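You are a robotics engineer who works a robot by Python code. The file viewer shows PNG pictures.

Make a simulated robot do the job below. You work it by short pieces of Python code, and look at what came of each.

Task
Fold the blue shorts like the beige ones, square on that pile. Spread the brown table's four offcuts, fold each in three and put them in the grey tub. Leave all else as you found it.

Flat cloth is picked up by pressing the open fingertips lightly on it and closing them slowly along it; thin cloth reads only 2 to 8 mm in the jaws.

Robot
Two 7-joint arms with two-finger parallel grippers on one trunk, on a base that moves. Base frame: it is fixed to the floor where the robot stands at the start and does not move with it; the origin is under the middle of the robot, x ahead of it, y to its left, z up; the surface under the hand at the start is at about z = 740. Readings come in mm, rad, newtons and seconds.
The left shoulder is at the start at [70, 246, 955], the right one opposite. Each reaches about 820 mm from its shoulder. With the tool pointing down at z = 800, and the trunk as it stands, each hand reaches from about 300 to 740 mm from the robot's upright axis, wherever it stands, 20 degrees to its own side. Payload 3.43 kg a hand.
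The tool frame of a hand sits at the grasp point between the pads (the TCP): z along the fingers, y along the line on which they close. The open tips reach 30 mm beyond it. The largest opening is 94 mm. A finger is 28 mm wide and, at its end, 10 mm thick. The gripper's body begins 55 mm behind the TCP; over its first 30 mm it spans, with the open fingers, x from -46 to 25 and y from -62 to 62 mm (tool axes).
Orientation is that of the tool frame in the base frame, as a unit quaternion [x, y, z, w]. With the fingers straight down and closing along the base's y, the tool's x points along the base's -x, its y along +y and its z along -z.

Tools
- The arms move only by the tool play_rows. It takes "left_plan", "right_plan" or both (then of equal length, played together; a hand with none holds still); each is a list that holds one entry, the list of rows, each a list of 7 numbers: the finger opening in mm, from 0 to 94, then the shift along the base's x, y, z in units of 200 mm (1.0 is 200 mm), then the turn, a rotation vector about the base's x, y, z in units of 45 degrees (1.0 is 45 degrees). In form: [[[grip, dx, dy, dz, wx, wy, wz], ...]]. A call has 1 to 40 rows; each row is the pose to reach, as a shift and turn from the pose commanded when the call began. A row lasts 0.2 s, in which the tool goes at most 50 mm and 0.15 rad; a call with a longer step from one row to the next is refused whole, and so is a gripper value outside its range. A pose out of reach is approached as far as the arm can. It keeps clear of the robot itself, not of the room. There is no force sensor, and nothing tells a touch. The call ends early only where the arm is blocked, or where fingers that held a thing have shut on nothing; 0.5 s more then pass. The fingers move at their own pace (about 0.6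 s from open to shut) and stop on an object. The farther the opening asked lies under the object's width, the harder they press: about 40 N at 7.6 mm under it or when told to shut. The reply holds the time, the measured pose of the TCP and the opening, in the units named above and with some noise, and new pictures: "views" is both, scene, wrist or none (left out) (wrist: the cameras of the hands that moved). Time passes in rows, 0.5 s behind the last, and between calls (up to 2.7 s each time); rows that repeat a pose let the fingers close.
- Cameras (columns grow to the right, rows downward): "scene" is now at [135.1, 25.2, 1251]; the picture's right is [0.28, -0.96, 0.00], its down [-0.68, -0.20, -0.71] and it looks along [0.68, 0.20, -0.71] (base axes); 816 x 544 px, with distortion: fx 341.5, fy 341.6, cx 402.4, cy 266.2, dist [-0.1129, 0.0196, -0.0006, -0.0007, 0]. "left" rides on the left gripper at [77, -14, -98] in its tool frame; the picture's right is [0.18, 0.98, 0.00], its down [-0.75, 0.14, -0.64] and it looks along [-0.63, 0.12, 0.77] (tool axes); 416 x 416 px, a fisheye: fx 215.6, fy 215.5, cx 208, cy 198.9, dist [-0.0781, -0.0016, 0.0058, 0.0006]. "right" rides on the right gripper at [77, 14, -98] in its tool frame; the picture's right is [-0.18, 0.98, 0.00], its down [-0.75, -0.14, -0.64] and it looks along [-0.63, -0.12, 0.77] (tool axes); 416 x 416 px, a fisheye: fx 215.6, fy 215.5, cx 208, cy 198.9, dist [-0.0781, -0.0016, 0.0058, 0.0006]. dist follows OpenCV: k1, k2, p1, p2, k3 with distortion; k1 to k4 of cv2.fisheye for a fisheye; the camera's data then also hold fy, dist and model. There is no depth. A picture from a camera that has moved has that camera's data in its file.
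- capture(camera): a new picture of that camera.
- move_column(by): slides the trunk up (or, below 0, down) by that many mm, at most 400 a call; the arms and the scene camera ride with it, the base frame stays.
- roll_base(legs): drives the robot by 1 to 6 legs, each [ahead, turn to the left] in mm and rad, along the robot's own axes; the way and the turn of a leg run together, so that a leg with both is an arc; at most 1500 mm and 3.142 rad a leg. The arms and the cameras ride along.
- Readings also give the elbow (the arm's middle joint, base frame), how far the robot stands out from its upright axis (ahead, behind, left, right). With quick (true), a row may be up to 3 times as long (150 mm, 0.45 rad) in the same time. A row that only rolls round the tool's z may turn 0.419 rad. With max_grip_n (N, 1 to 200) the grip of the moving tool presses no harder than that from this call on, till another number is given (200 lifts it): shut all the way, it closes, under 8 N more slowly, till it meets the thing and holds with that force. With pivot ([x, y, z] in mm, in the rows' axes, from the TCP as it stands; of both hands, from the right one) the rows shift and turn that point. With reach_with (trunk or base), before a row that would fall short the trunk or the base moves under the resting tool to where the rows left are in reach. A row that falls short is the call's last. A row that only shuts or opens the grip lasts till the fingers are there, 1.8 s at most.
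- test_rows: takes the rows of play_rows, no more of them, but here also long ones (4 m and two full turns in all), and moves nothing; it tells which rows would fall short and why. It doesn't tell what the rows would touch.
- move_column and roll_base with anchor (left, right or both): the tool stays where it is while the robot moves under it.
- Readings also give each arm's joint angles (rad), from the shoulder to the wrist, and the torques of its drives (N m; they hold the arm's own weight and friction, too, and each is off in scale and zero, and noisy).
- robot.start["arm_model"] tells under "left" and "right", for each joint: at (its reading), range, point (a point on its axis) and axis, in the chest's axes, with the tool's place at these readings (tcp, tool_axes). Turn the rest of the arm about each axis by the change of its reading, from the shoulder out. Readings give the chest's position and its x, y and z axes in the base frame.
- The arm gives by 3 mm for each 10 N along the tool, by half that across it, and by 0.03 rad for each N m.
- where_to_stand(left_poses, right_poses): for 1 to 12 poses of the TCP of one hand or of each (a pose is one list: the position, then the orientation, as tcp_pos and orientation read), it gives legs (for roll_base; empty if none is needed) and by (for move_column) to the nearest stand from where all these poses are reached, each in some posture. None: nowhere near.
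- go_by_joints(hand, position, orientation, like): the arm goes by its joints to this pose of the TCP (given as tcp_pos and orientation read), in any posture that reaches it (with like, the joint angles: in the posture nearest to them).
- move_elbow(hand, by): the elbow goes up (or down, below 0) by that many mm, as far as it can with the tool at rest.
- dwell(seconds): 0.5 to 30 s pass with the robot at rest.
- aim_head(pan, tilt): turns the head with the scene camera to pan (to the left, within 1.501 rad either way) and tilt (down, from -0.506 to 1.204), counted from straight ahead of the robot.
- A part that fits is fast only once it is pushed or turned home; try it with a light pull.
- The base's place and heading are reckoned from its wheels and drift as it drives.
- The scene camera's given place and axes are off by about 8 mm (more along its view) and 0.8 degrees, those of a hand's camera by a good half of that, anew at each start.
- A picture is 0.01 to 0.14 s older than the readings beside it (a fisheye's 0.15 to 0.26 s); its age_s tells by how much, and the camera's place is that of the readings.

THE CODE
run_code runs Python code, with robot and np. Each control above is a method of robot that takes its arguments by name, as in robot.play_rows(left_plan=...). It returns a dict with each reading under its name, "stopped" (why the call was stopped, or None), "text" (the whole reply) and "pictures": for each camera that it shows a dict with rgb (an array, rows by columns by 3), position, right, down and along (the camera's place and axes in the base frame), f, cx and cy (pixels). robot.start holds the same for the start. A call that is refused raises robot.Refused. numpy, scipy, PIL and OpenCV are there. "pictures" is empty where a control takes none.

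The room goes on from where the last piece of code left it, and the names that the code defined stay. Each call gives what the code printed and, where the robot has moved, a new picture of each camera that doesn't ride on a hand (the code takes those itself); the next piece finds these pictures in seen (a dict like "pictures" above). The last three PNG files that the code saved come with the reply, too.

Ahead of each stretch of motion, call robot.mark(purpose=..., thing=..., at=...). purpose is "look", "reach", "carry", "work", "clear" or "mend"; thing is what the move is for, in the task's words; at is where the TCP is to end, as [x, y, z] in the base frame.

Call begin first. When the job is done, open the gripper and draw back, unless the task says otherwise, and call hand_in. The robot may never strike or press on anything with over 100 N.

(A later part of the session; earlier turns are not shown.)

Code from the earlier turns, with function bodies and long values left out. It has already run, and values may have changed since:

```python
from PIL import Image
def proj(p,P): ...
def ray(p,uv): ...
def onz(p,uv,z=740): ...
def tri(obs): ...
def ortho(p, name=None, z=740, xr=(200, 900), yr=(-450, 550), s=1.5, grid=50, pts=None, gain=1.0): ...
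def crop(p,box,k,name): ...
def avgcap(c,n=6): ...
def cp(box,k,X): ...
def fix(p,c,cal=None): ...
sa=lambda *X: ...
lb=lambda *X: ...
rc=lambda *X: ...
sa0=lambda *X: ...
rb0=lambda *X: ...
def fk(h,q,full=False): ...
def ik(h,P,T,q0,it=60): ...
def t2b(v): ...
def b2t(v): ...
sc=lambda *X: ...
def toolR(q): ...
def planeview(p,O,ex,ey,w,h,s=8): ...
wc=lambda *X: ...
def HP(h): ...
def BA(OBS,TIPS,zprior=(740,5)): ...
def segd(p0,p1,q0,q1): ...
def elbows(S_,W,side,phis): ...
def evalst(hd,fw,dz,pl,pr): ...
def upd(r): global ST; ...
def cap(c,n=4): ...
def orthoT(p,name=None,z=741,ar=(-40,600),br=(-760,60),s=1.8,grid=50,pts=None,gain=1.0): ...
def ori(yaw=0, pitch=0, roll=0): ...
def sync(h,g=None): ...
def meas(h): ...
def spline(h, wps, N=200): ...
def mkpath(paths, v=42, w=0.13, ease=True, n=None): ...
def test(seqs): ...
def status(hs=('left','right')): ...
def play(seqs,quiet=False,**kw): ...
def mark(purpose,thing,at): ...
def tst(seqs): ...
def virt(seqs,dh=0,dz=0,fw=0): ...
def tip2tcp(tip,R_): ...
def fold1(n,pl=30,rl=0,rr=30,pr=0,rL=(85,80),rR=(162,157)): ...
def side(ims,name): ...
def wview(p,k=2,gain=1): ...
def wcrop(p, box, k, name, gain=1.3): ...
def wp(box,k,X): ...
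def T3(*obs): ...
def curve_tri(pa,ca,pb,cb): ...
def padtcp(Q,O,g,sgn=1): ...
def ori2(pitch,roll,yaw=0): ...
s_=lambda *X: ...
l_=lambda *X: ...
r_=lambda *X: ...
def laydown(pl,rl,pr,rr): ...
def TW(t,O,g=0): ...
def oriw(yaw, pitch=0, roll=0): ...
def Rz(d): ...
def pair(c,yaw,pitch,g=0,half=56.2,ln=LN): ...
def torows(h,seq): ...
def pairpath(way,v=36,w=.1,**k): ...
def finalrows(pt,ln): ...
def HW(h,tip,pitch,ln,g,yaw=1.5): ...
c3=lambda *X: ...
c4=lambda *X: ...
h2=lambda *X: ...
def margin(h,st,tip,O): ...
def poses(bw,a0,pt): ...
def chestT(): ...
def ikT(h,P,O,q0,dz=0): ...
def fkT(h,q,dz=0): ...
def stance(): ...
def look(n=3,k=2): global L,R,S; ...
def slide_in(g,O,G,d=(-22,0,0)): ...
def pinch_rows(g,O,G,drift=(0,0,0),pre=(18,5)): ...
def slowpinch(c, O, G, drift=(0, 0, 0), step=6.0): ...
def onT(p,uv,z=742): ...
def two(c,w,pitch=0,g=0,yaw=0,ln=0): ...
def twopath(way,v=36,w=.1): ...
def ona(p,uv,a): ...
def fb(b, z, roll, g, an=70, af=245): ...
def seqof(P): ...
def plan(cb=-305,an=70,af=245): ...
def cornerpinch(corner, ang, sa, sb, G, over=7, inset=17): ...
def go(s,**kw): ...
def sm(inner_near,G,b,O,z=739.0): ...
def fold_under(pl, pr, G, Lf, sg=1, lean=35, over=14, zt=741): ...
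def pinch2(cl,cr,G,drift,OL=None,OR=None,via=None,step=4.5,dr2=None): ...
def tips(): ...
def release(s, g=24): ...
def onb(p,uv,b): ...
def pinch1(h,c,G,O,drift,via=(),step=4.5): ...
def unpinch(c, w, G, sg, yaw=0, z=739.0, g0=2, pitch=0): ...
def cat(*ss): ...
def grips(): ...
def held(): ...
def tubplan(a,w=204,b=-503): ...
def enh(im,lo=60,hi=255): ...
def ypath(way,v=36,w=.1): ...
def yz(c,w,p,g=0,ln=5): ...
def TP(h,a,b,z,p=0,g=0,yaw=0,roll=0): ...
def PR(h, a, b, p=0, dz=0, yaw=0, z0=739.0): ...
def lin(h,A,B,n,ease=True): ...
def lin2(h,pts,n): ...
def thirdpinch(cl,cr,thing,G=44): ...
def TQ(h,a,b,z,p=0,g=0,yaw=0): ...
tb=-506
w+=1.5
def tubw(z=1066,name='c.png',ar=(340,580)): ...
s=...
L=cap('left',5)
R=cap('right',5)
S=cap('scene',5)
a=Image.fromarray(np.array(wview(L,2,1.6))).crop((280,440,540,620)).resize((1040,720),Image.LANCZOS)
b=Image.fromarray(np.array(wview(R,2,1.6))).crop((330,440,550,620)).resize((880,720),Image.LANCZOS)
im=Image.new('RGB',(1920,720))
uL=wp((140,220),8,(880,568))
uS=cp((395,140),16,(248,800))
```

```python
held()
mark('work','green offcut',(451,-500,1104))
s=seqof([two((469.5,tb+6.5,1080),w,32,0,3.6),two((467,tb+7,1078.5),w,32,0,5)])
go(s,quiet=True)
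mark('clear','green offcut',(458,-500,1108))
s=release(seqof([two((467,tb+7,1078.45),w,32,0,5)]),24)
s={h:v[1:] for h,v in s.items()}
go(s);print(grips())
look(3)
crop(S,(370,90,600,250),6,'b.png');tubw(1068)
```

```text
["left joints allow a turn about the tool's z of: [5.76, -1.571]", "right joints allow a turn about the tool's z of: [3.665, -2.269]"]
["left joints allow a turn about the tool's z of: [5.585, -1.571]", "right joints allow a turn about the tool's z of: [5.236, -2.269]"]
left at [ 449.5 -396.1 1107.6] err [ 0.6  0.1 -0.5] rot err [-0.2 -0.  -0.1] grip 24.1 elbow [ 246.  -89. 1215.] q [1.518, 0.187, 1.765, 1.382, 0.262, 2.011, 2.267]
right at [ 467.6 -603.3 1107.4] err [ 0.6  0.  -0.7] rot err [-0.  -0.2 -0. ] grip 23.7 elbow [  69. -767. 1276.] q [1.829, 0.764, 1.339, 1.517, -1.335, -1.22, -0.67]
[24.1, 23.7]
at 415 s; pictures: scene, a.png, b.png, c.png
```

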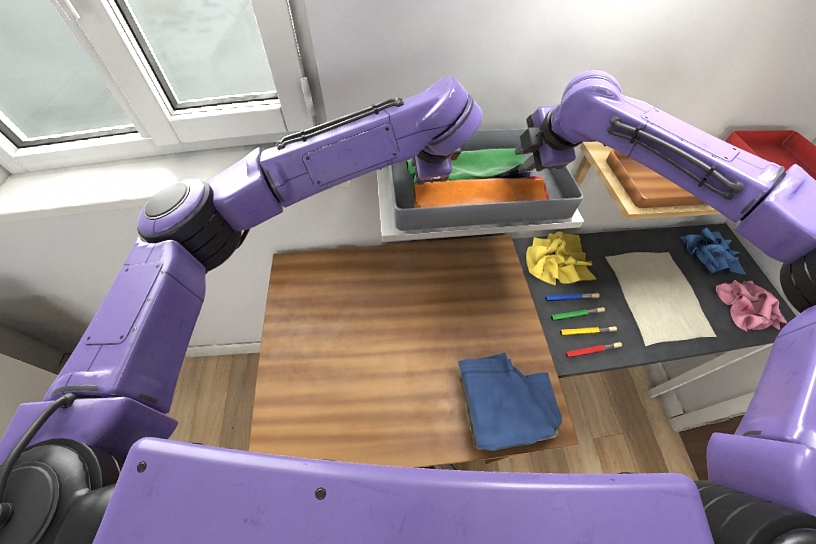

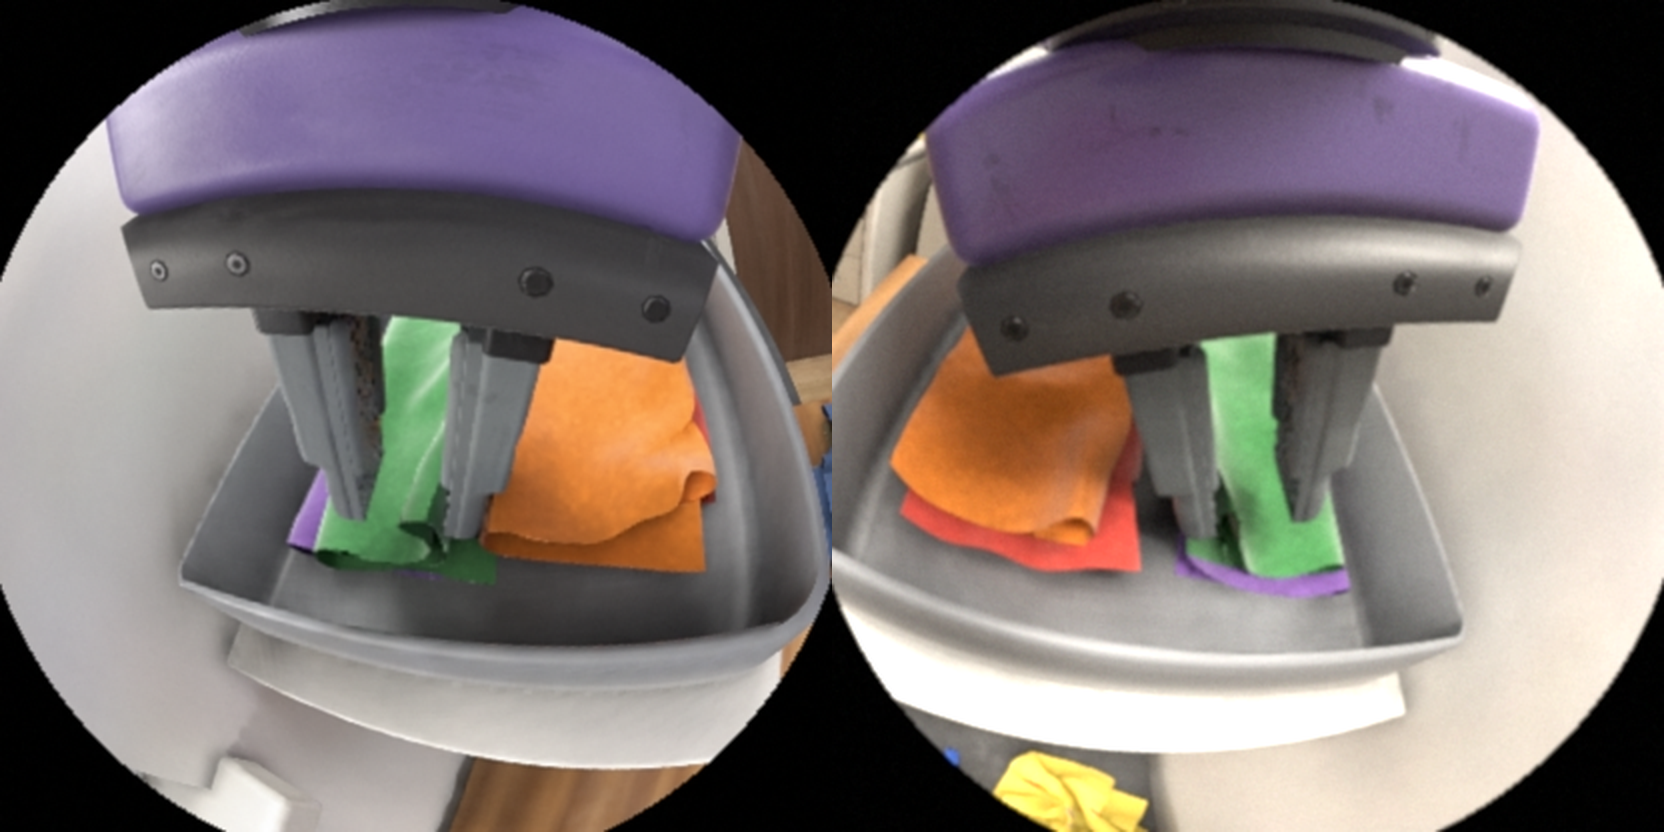

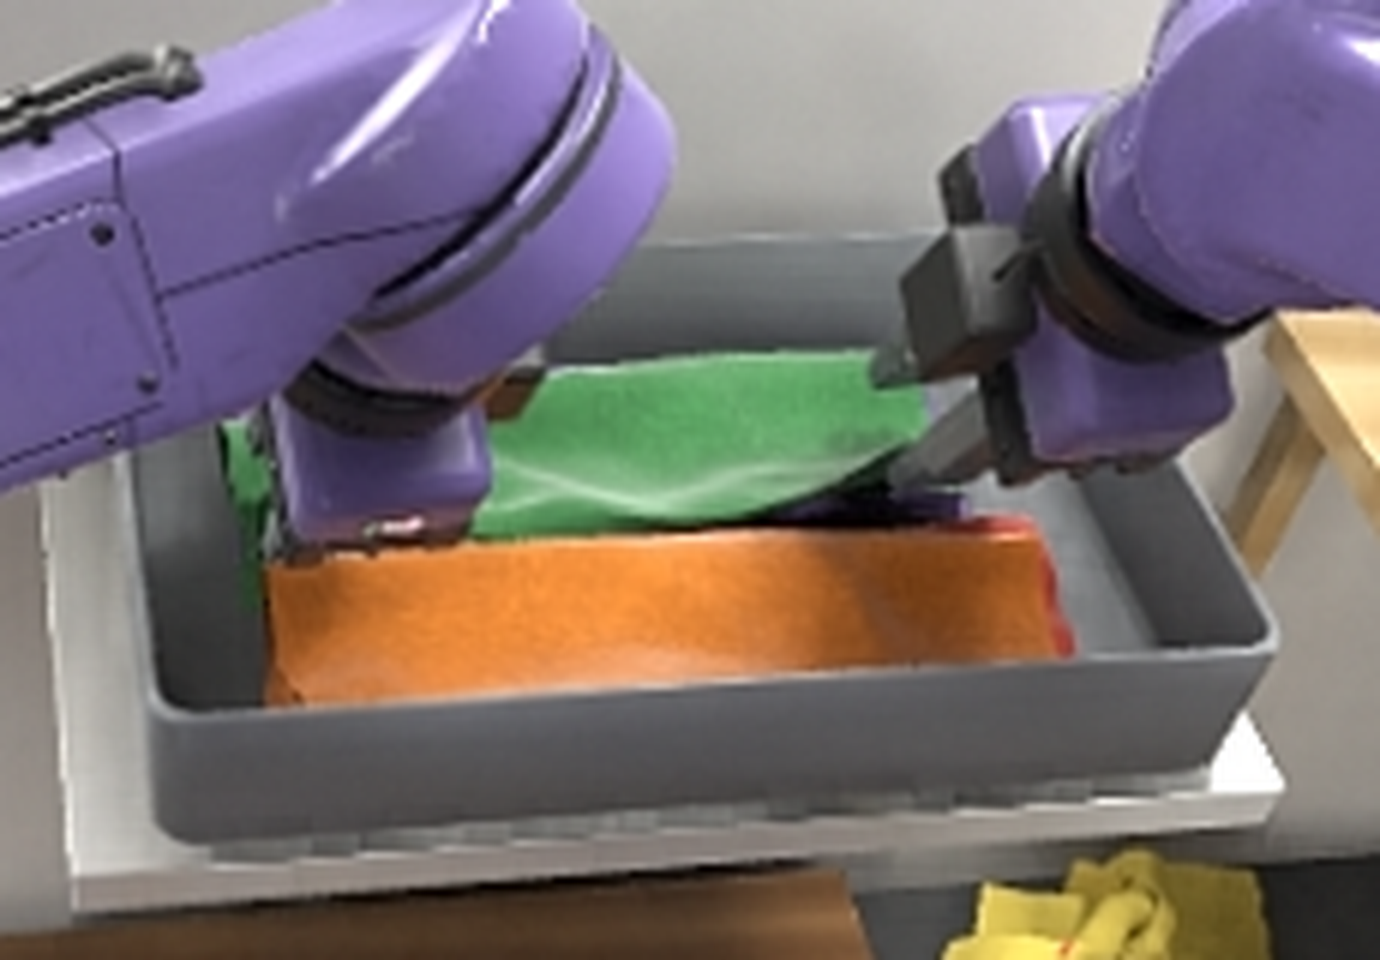

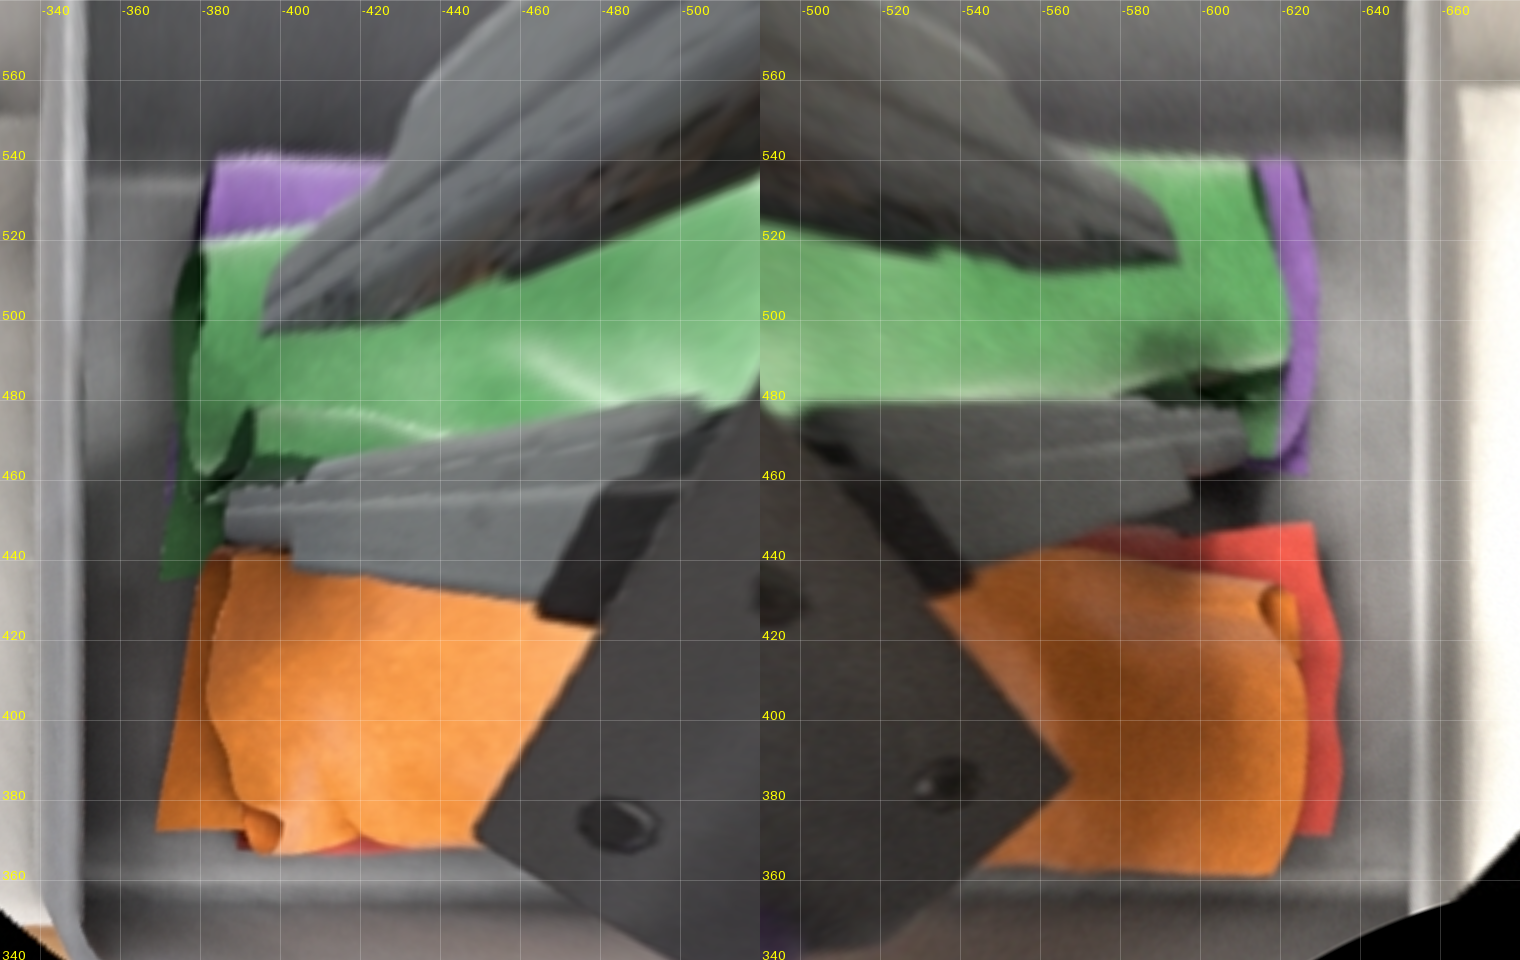

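```python
mark('clear','green offcut',(414,-499,1190))
s=twopath([((466.5,tb+7,1093),w,31,26,5),((455,tb+7,1116),w,27,40,4),((425,tb+7,1162),w,22,70,2)],v=26)
go(s);print(grips())
look(4)
crop(S,(370,90,600,250),6,'b.png');tubw(1070)
```

```text
["left joints allow a turn about the tool's z of: [5.411, -1.571]", "right joints allow a turn about the tool's z of: [4.712, -2.618]"]
left at [ 410.4 -395.7 1189.2] err [ 0.3 -0.2 -0.6] rot err [-0.3  0.  -0.1] grip 69.9 elbow [ 243.  -91. 1267.] q [1.689, 0.18, 1.826, 1.354, 0.454, 2.218, 2.082]
right at [ 417.8 -603.8 1189.1] err [ 0.4 -0.5 -0.7] rot err [ 0.2 -0.1 -0.2] grip 69.9 elbow [  54. -765. 1320.] q [2.023, 0.768, 1.347, 1.531, -0.974, -1.613, -0.527]
[69.9, 69.9]
at 417 s; pictures: scene, a.png, b.png, c.png
```

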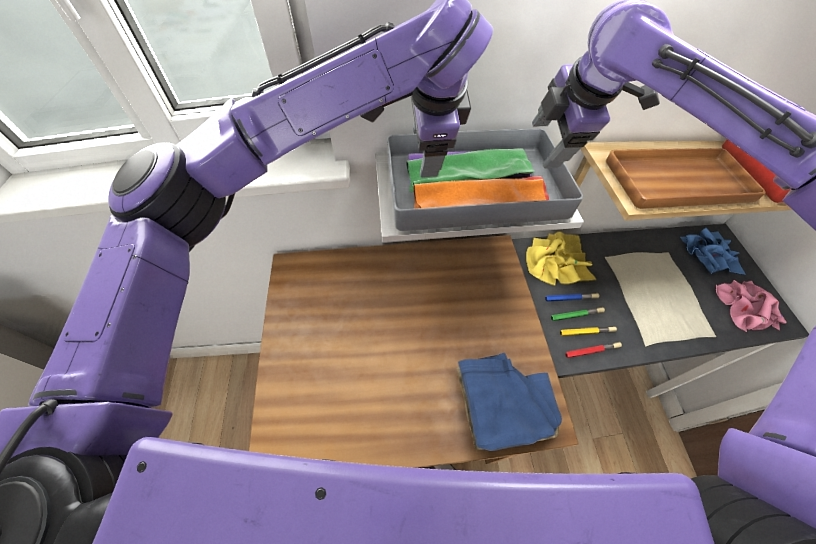

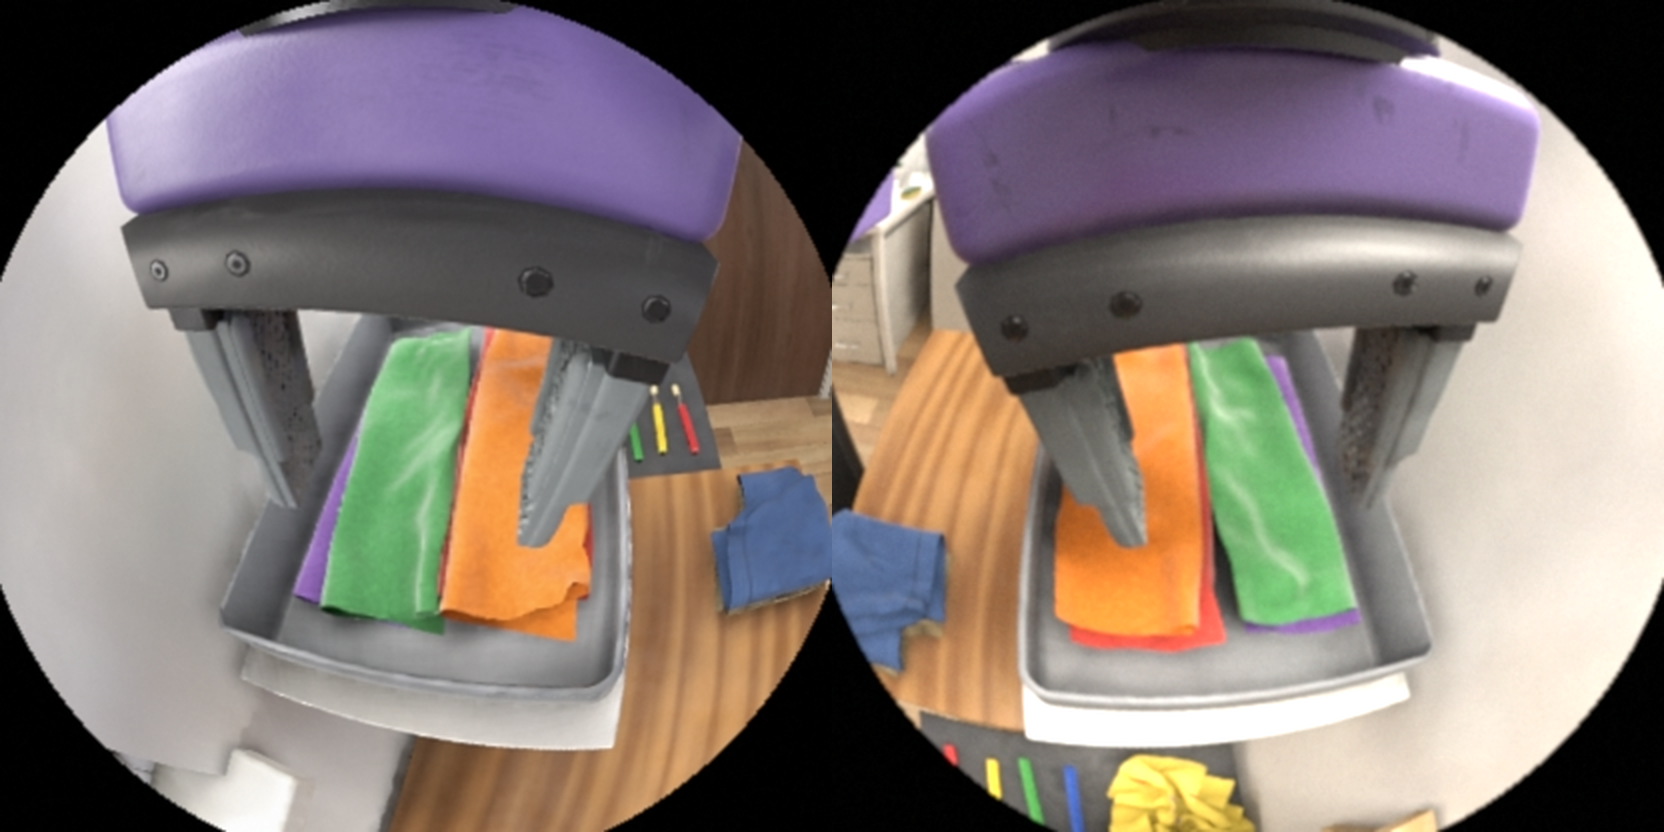

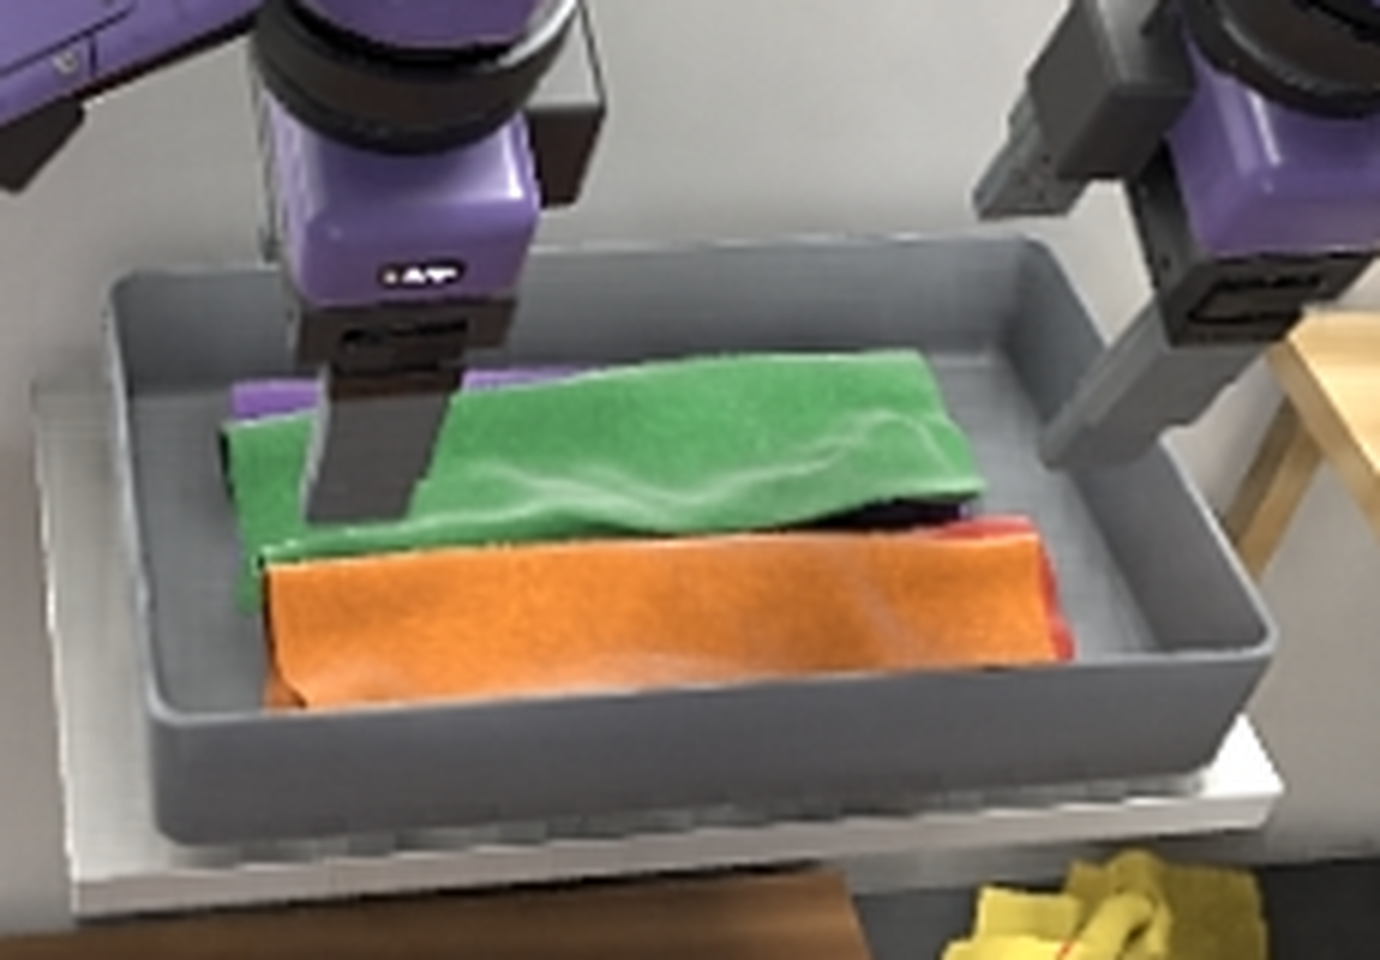

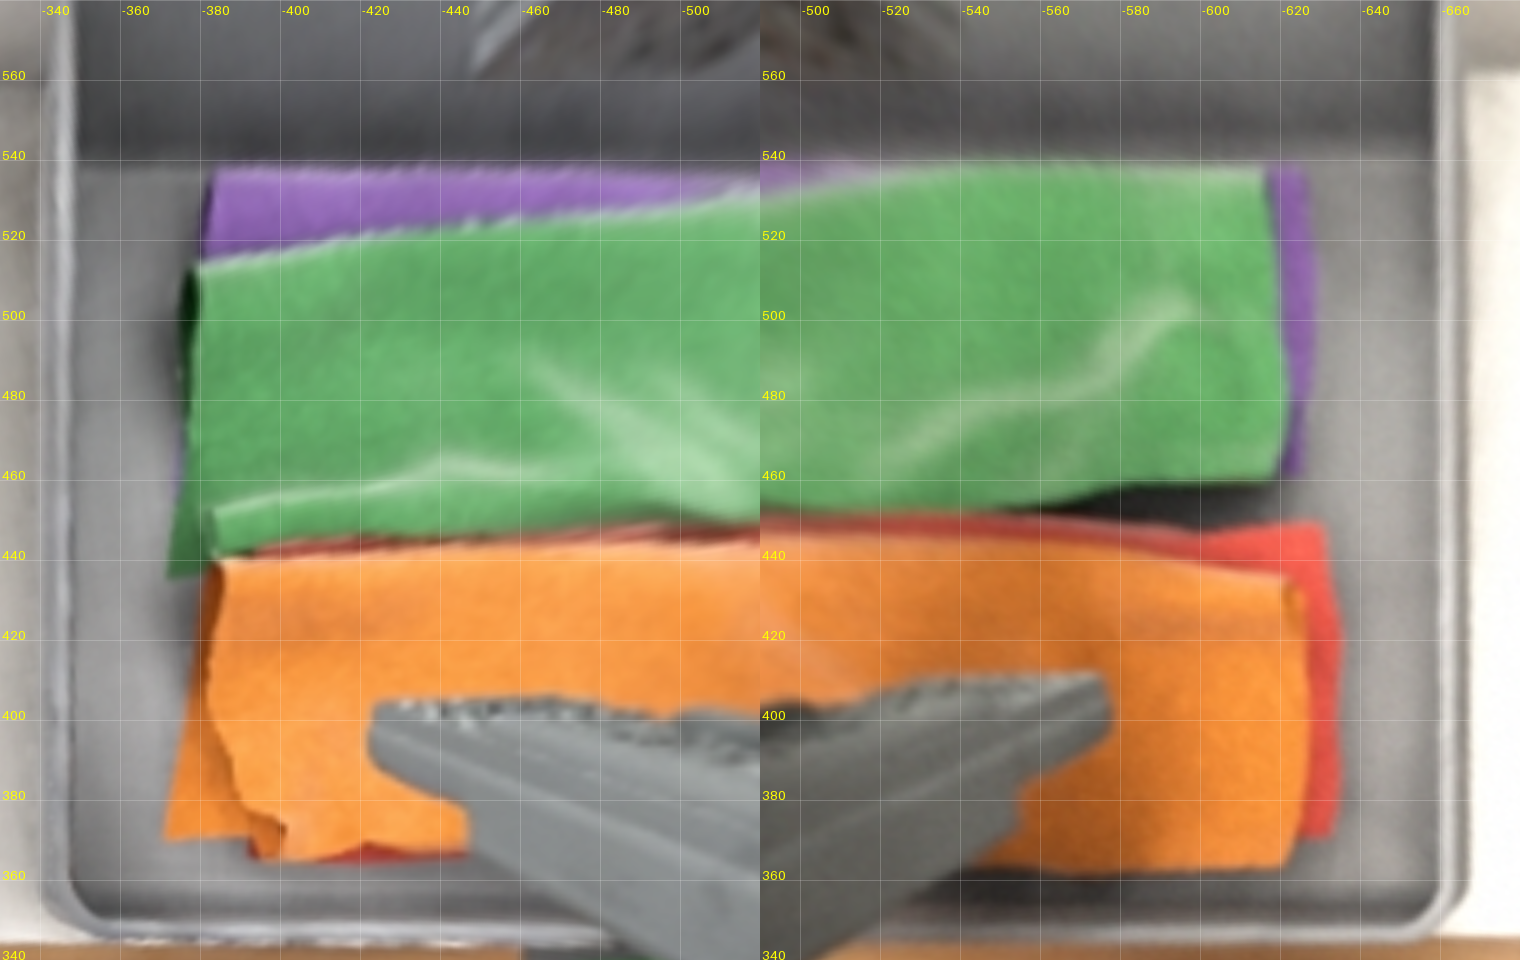

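```python
mark('clear','grey tub',(255,-470,1110))
s=twopath([((345,-494,1172),w+10,24,72,0),((290,-480,1140),w+30,23,76,0),((262,-468,1085),w+50,20,80,0)],v=40)
print(tst(s))
go(s)
look(4)
crop(S,(0,0,816,544),2,'b.png')
```

```text
every row is in reach
["left joints allow a turn about the tool's z of: [5.934, -1.047]", "right joints allow a turn about the tool's z of: [3.665, -2.793]"]
left at [ 251.5 -339.3 1113.1] err [-0.3 -0.3 -0.1] rot err [-0.  -0.2 -0. ] grip 79.9 elbow [ 242.  -17. 1214.] q [1.501, 0.436, 1.829, 2.11, 0.372, 2.393, 2.403]
right at [ 251.9 -597.6 1112.9] err [ 0.2 -0.6 -0.3] rot err [ 0.  -0.2 -0.1] grip 79.9 elbow [ -54. -832. 1282.] q [2.115, 1.22, 1.218, 2.271, -1.119, -1.616, -0.201]
at 419 s; pictures: scene, a.png, b.png
```

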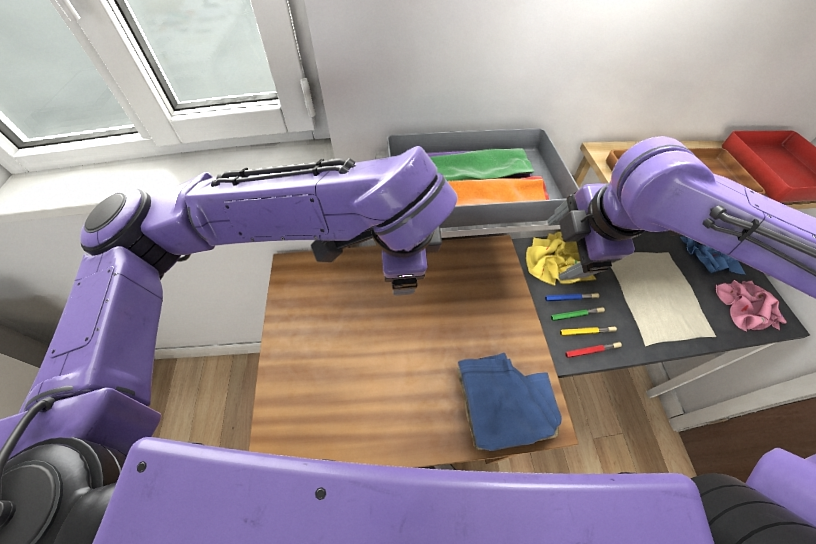

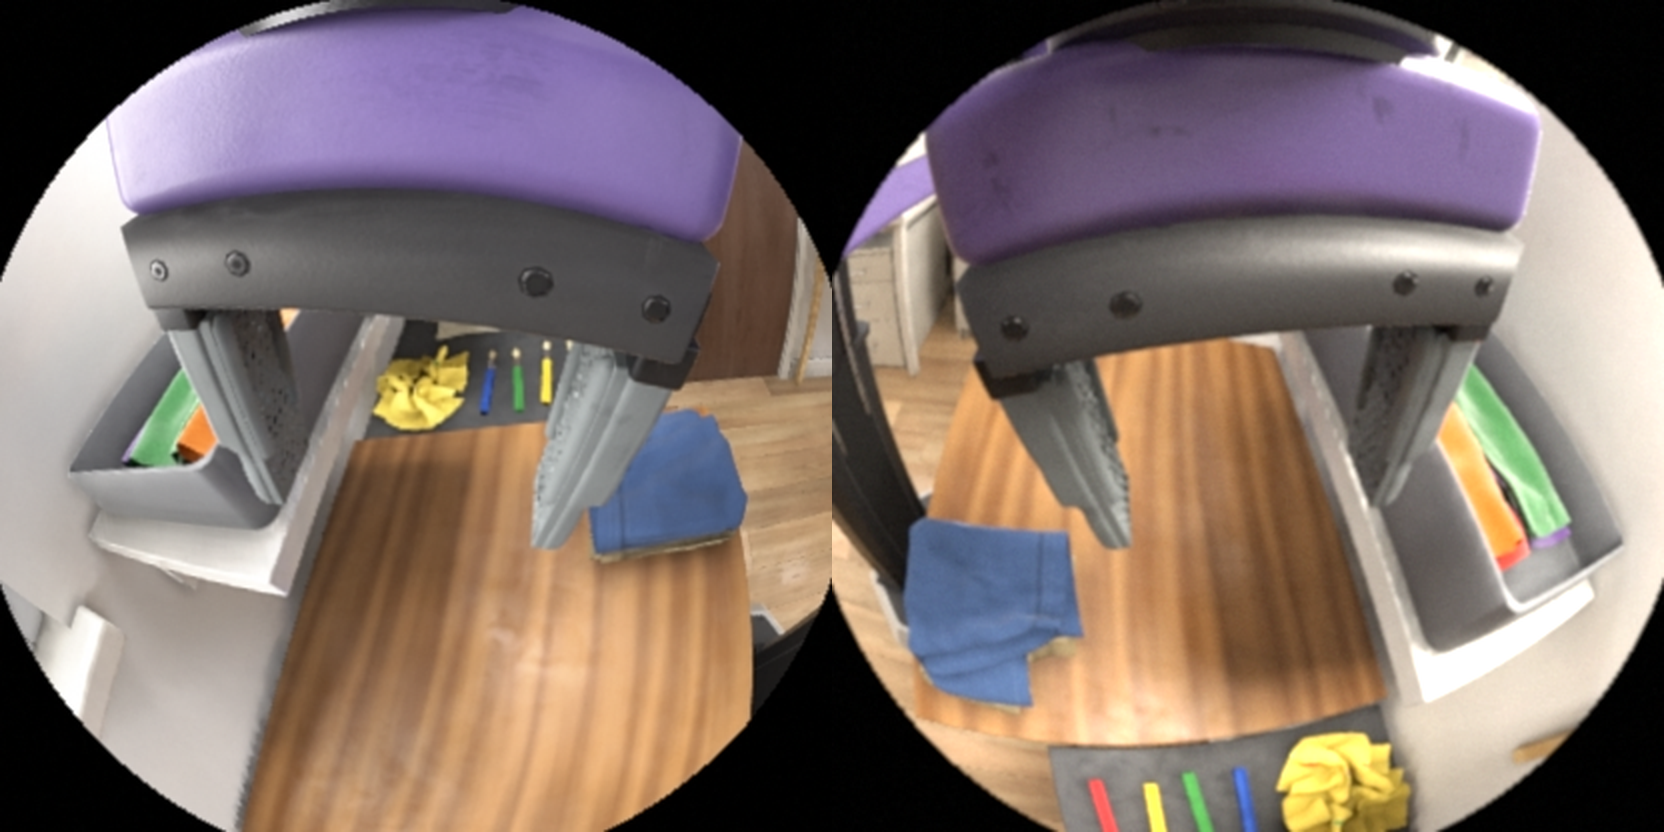

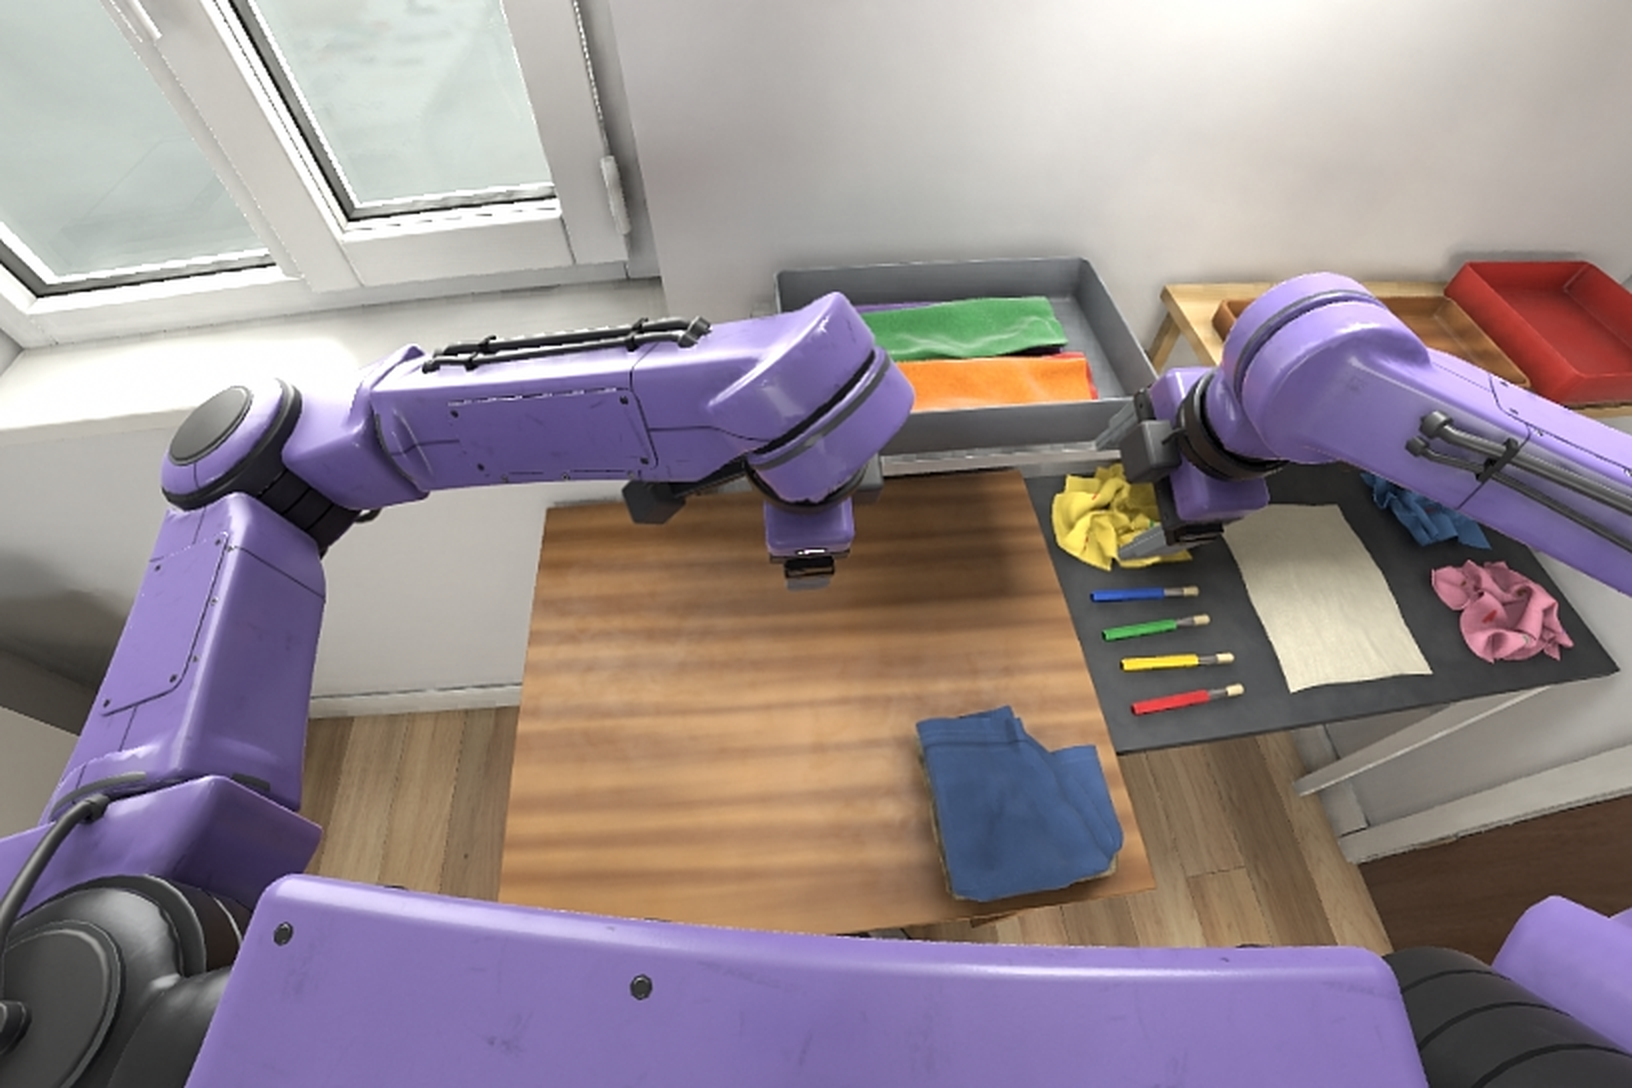

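```python
S=cap('scene',6)
p0=robot.start['pictures']['scene']
Image.fromarray(p0['rgb']).resize((1632,1088),Image.LANCZOS).save('a.png')
orthoT(S,'b.png',z=790,ar=(-30,260),br=(-720,-410),s=3.4,grid=20,gain=1.3)
R=cap('right',5);L=cap('left',5)
i1=wcrop(R,(25,245,145,375),7,None,1.3);i2=wcrop(L,(280,190,390,300),8,None,1.3)
im=Image.new('RGB',(i1.width+i2.width,max(i1.height,i2.height)));im.paste(i1,(0,0));im.paste(i2,(i1.width,0));im.save('c.png')
```

```text
at 419 s; pictures: a.png, b.png, c.png
```

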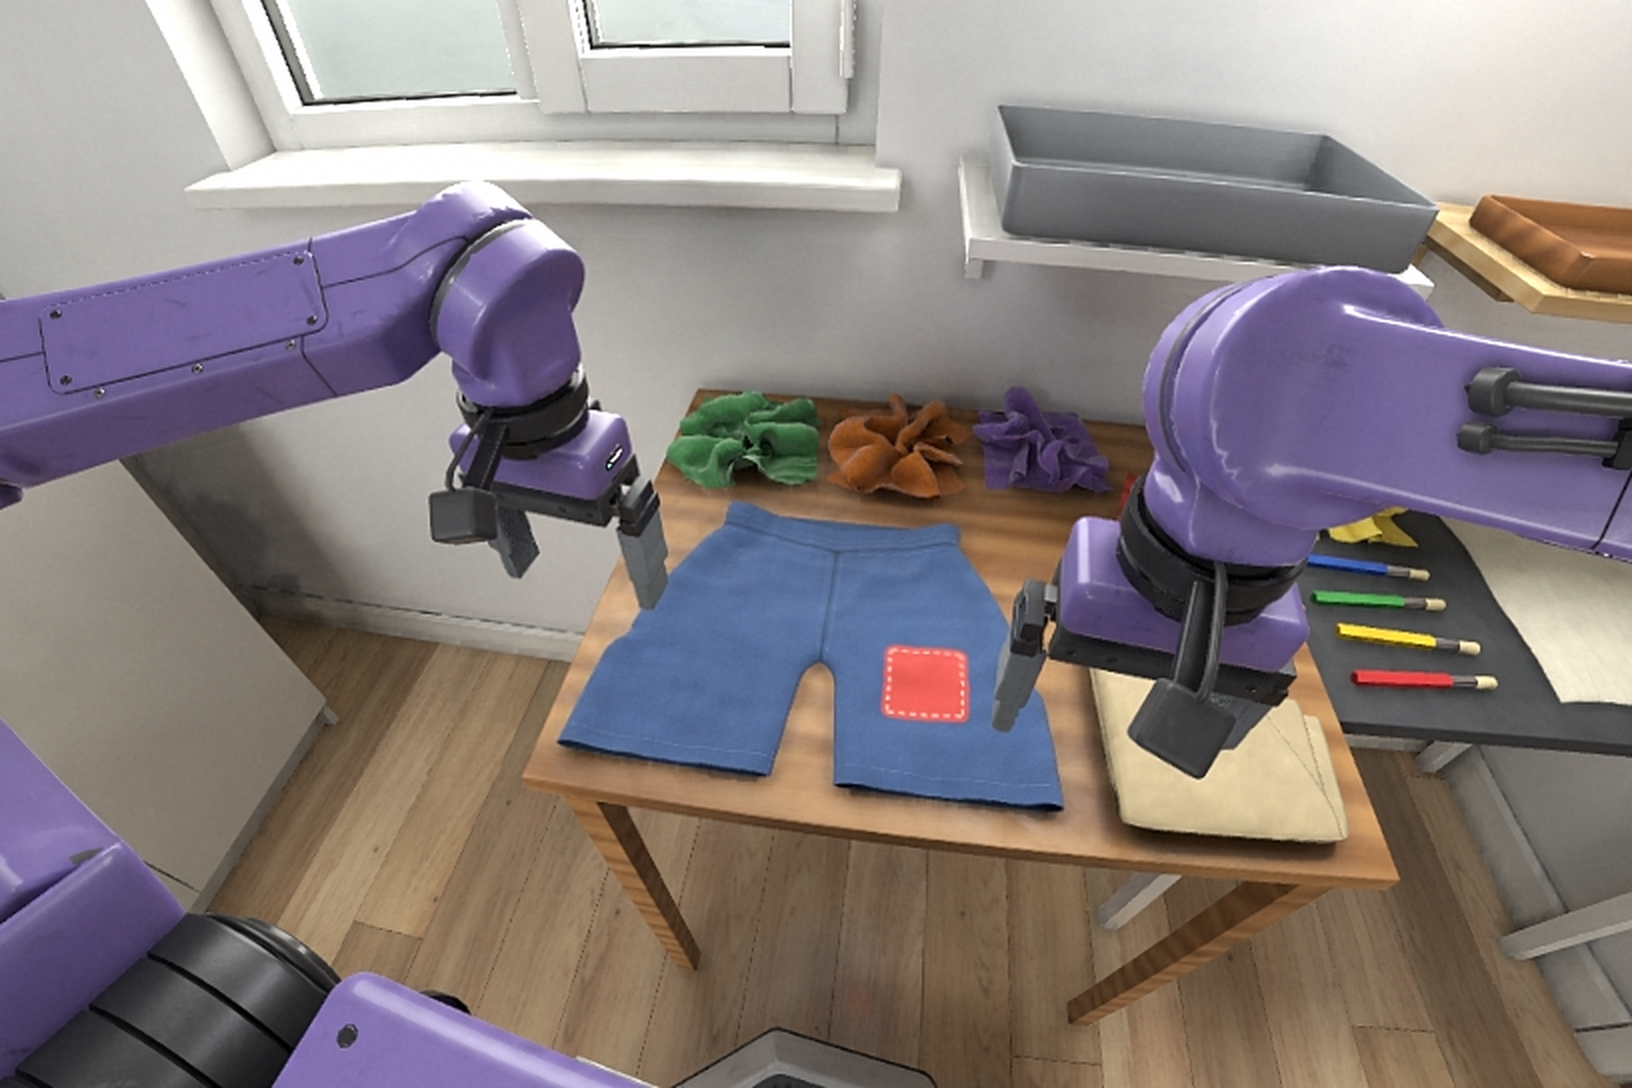

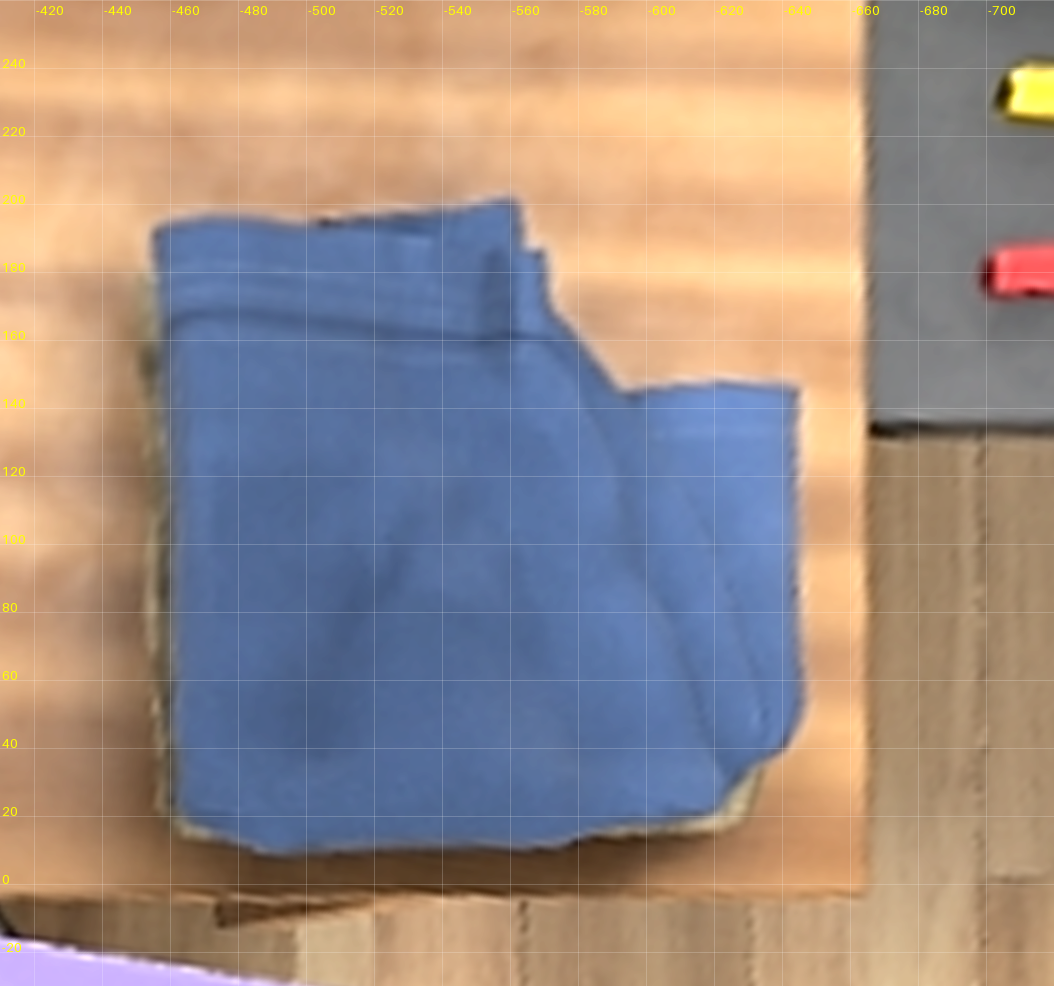

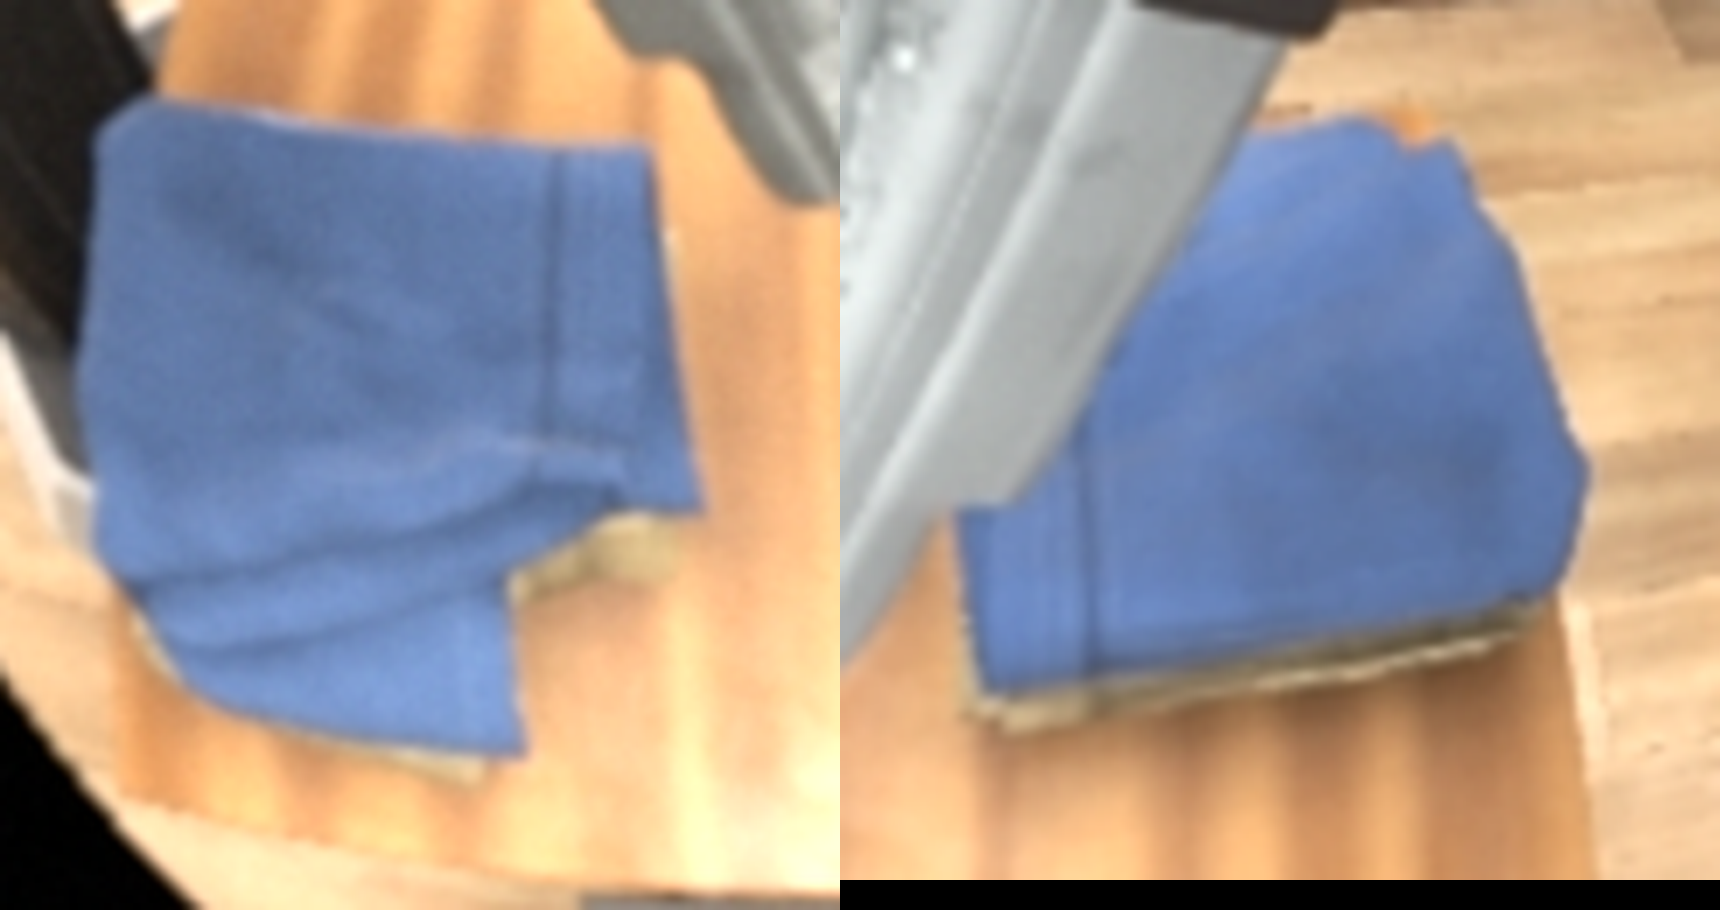

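```python
s=twopath([((205,-405,1000),350,12,80,0)],v=40)
t=tst(s);print(t)
if t.startswith('every'):
    mark('clear','grey tub',(199,-405,1029))
    go(s)
    S=cap('scene',4);crop(S,(230,100,816,480),3,'b.png')
```

```text
every row is in reach
["left joints allow a turn about the tool's z of: [5.934, -1.047]", "right joints allow a turn about the tool's z of: [3.142, -2.793]"]
left at [ 198.9 -230.2 1029.2] err [ 0.1 -0.2 -0.1] rot err [-0.  -0.1 -0.1] grip 79.9 elbow [ 183.  100. 1154.] q [1.185, 0.866, 1.871, 2.489, 0.398, 2.25, 2.449]
right at [ 199.  -580.3 1029.1] err [ 0.3 -0.3 -0.2] rot err [ 0.1  0.  -0. ] grip 79.9 elbow [ -55. -836. 1259.] q [1.976, 1.25, 1.121, 2.403, -1.246, -1.569, -0.112]
at 420 s; pictures: scene, b.png
```

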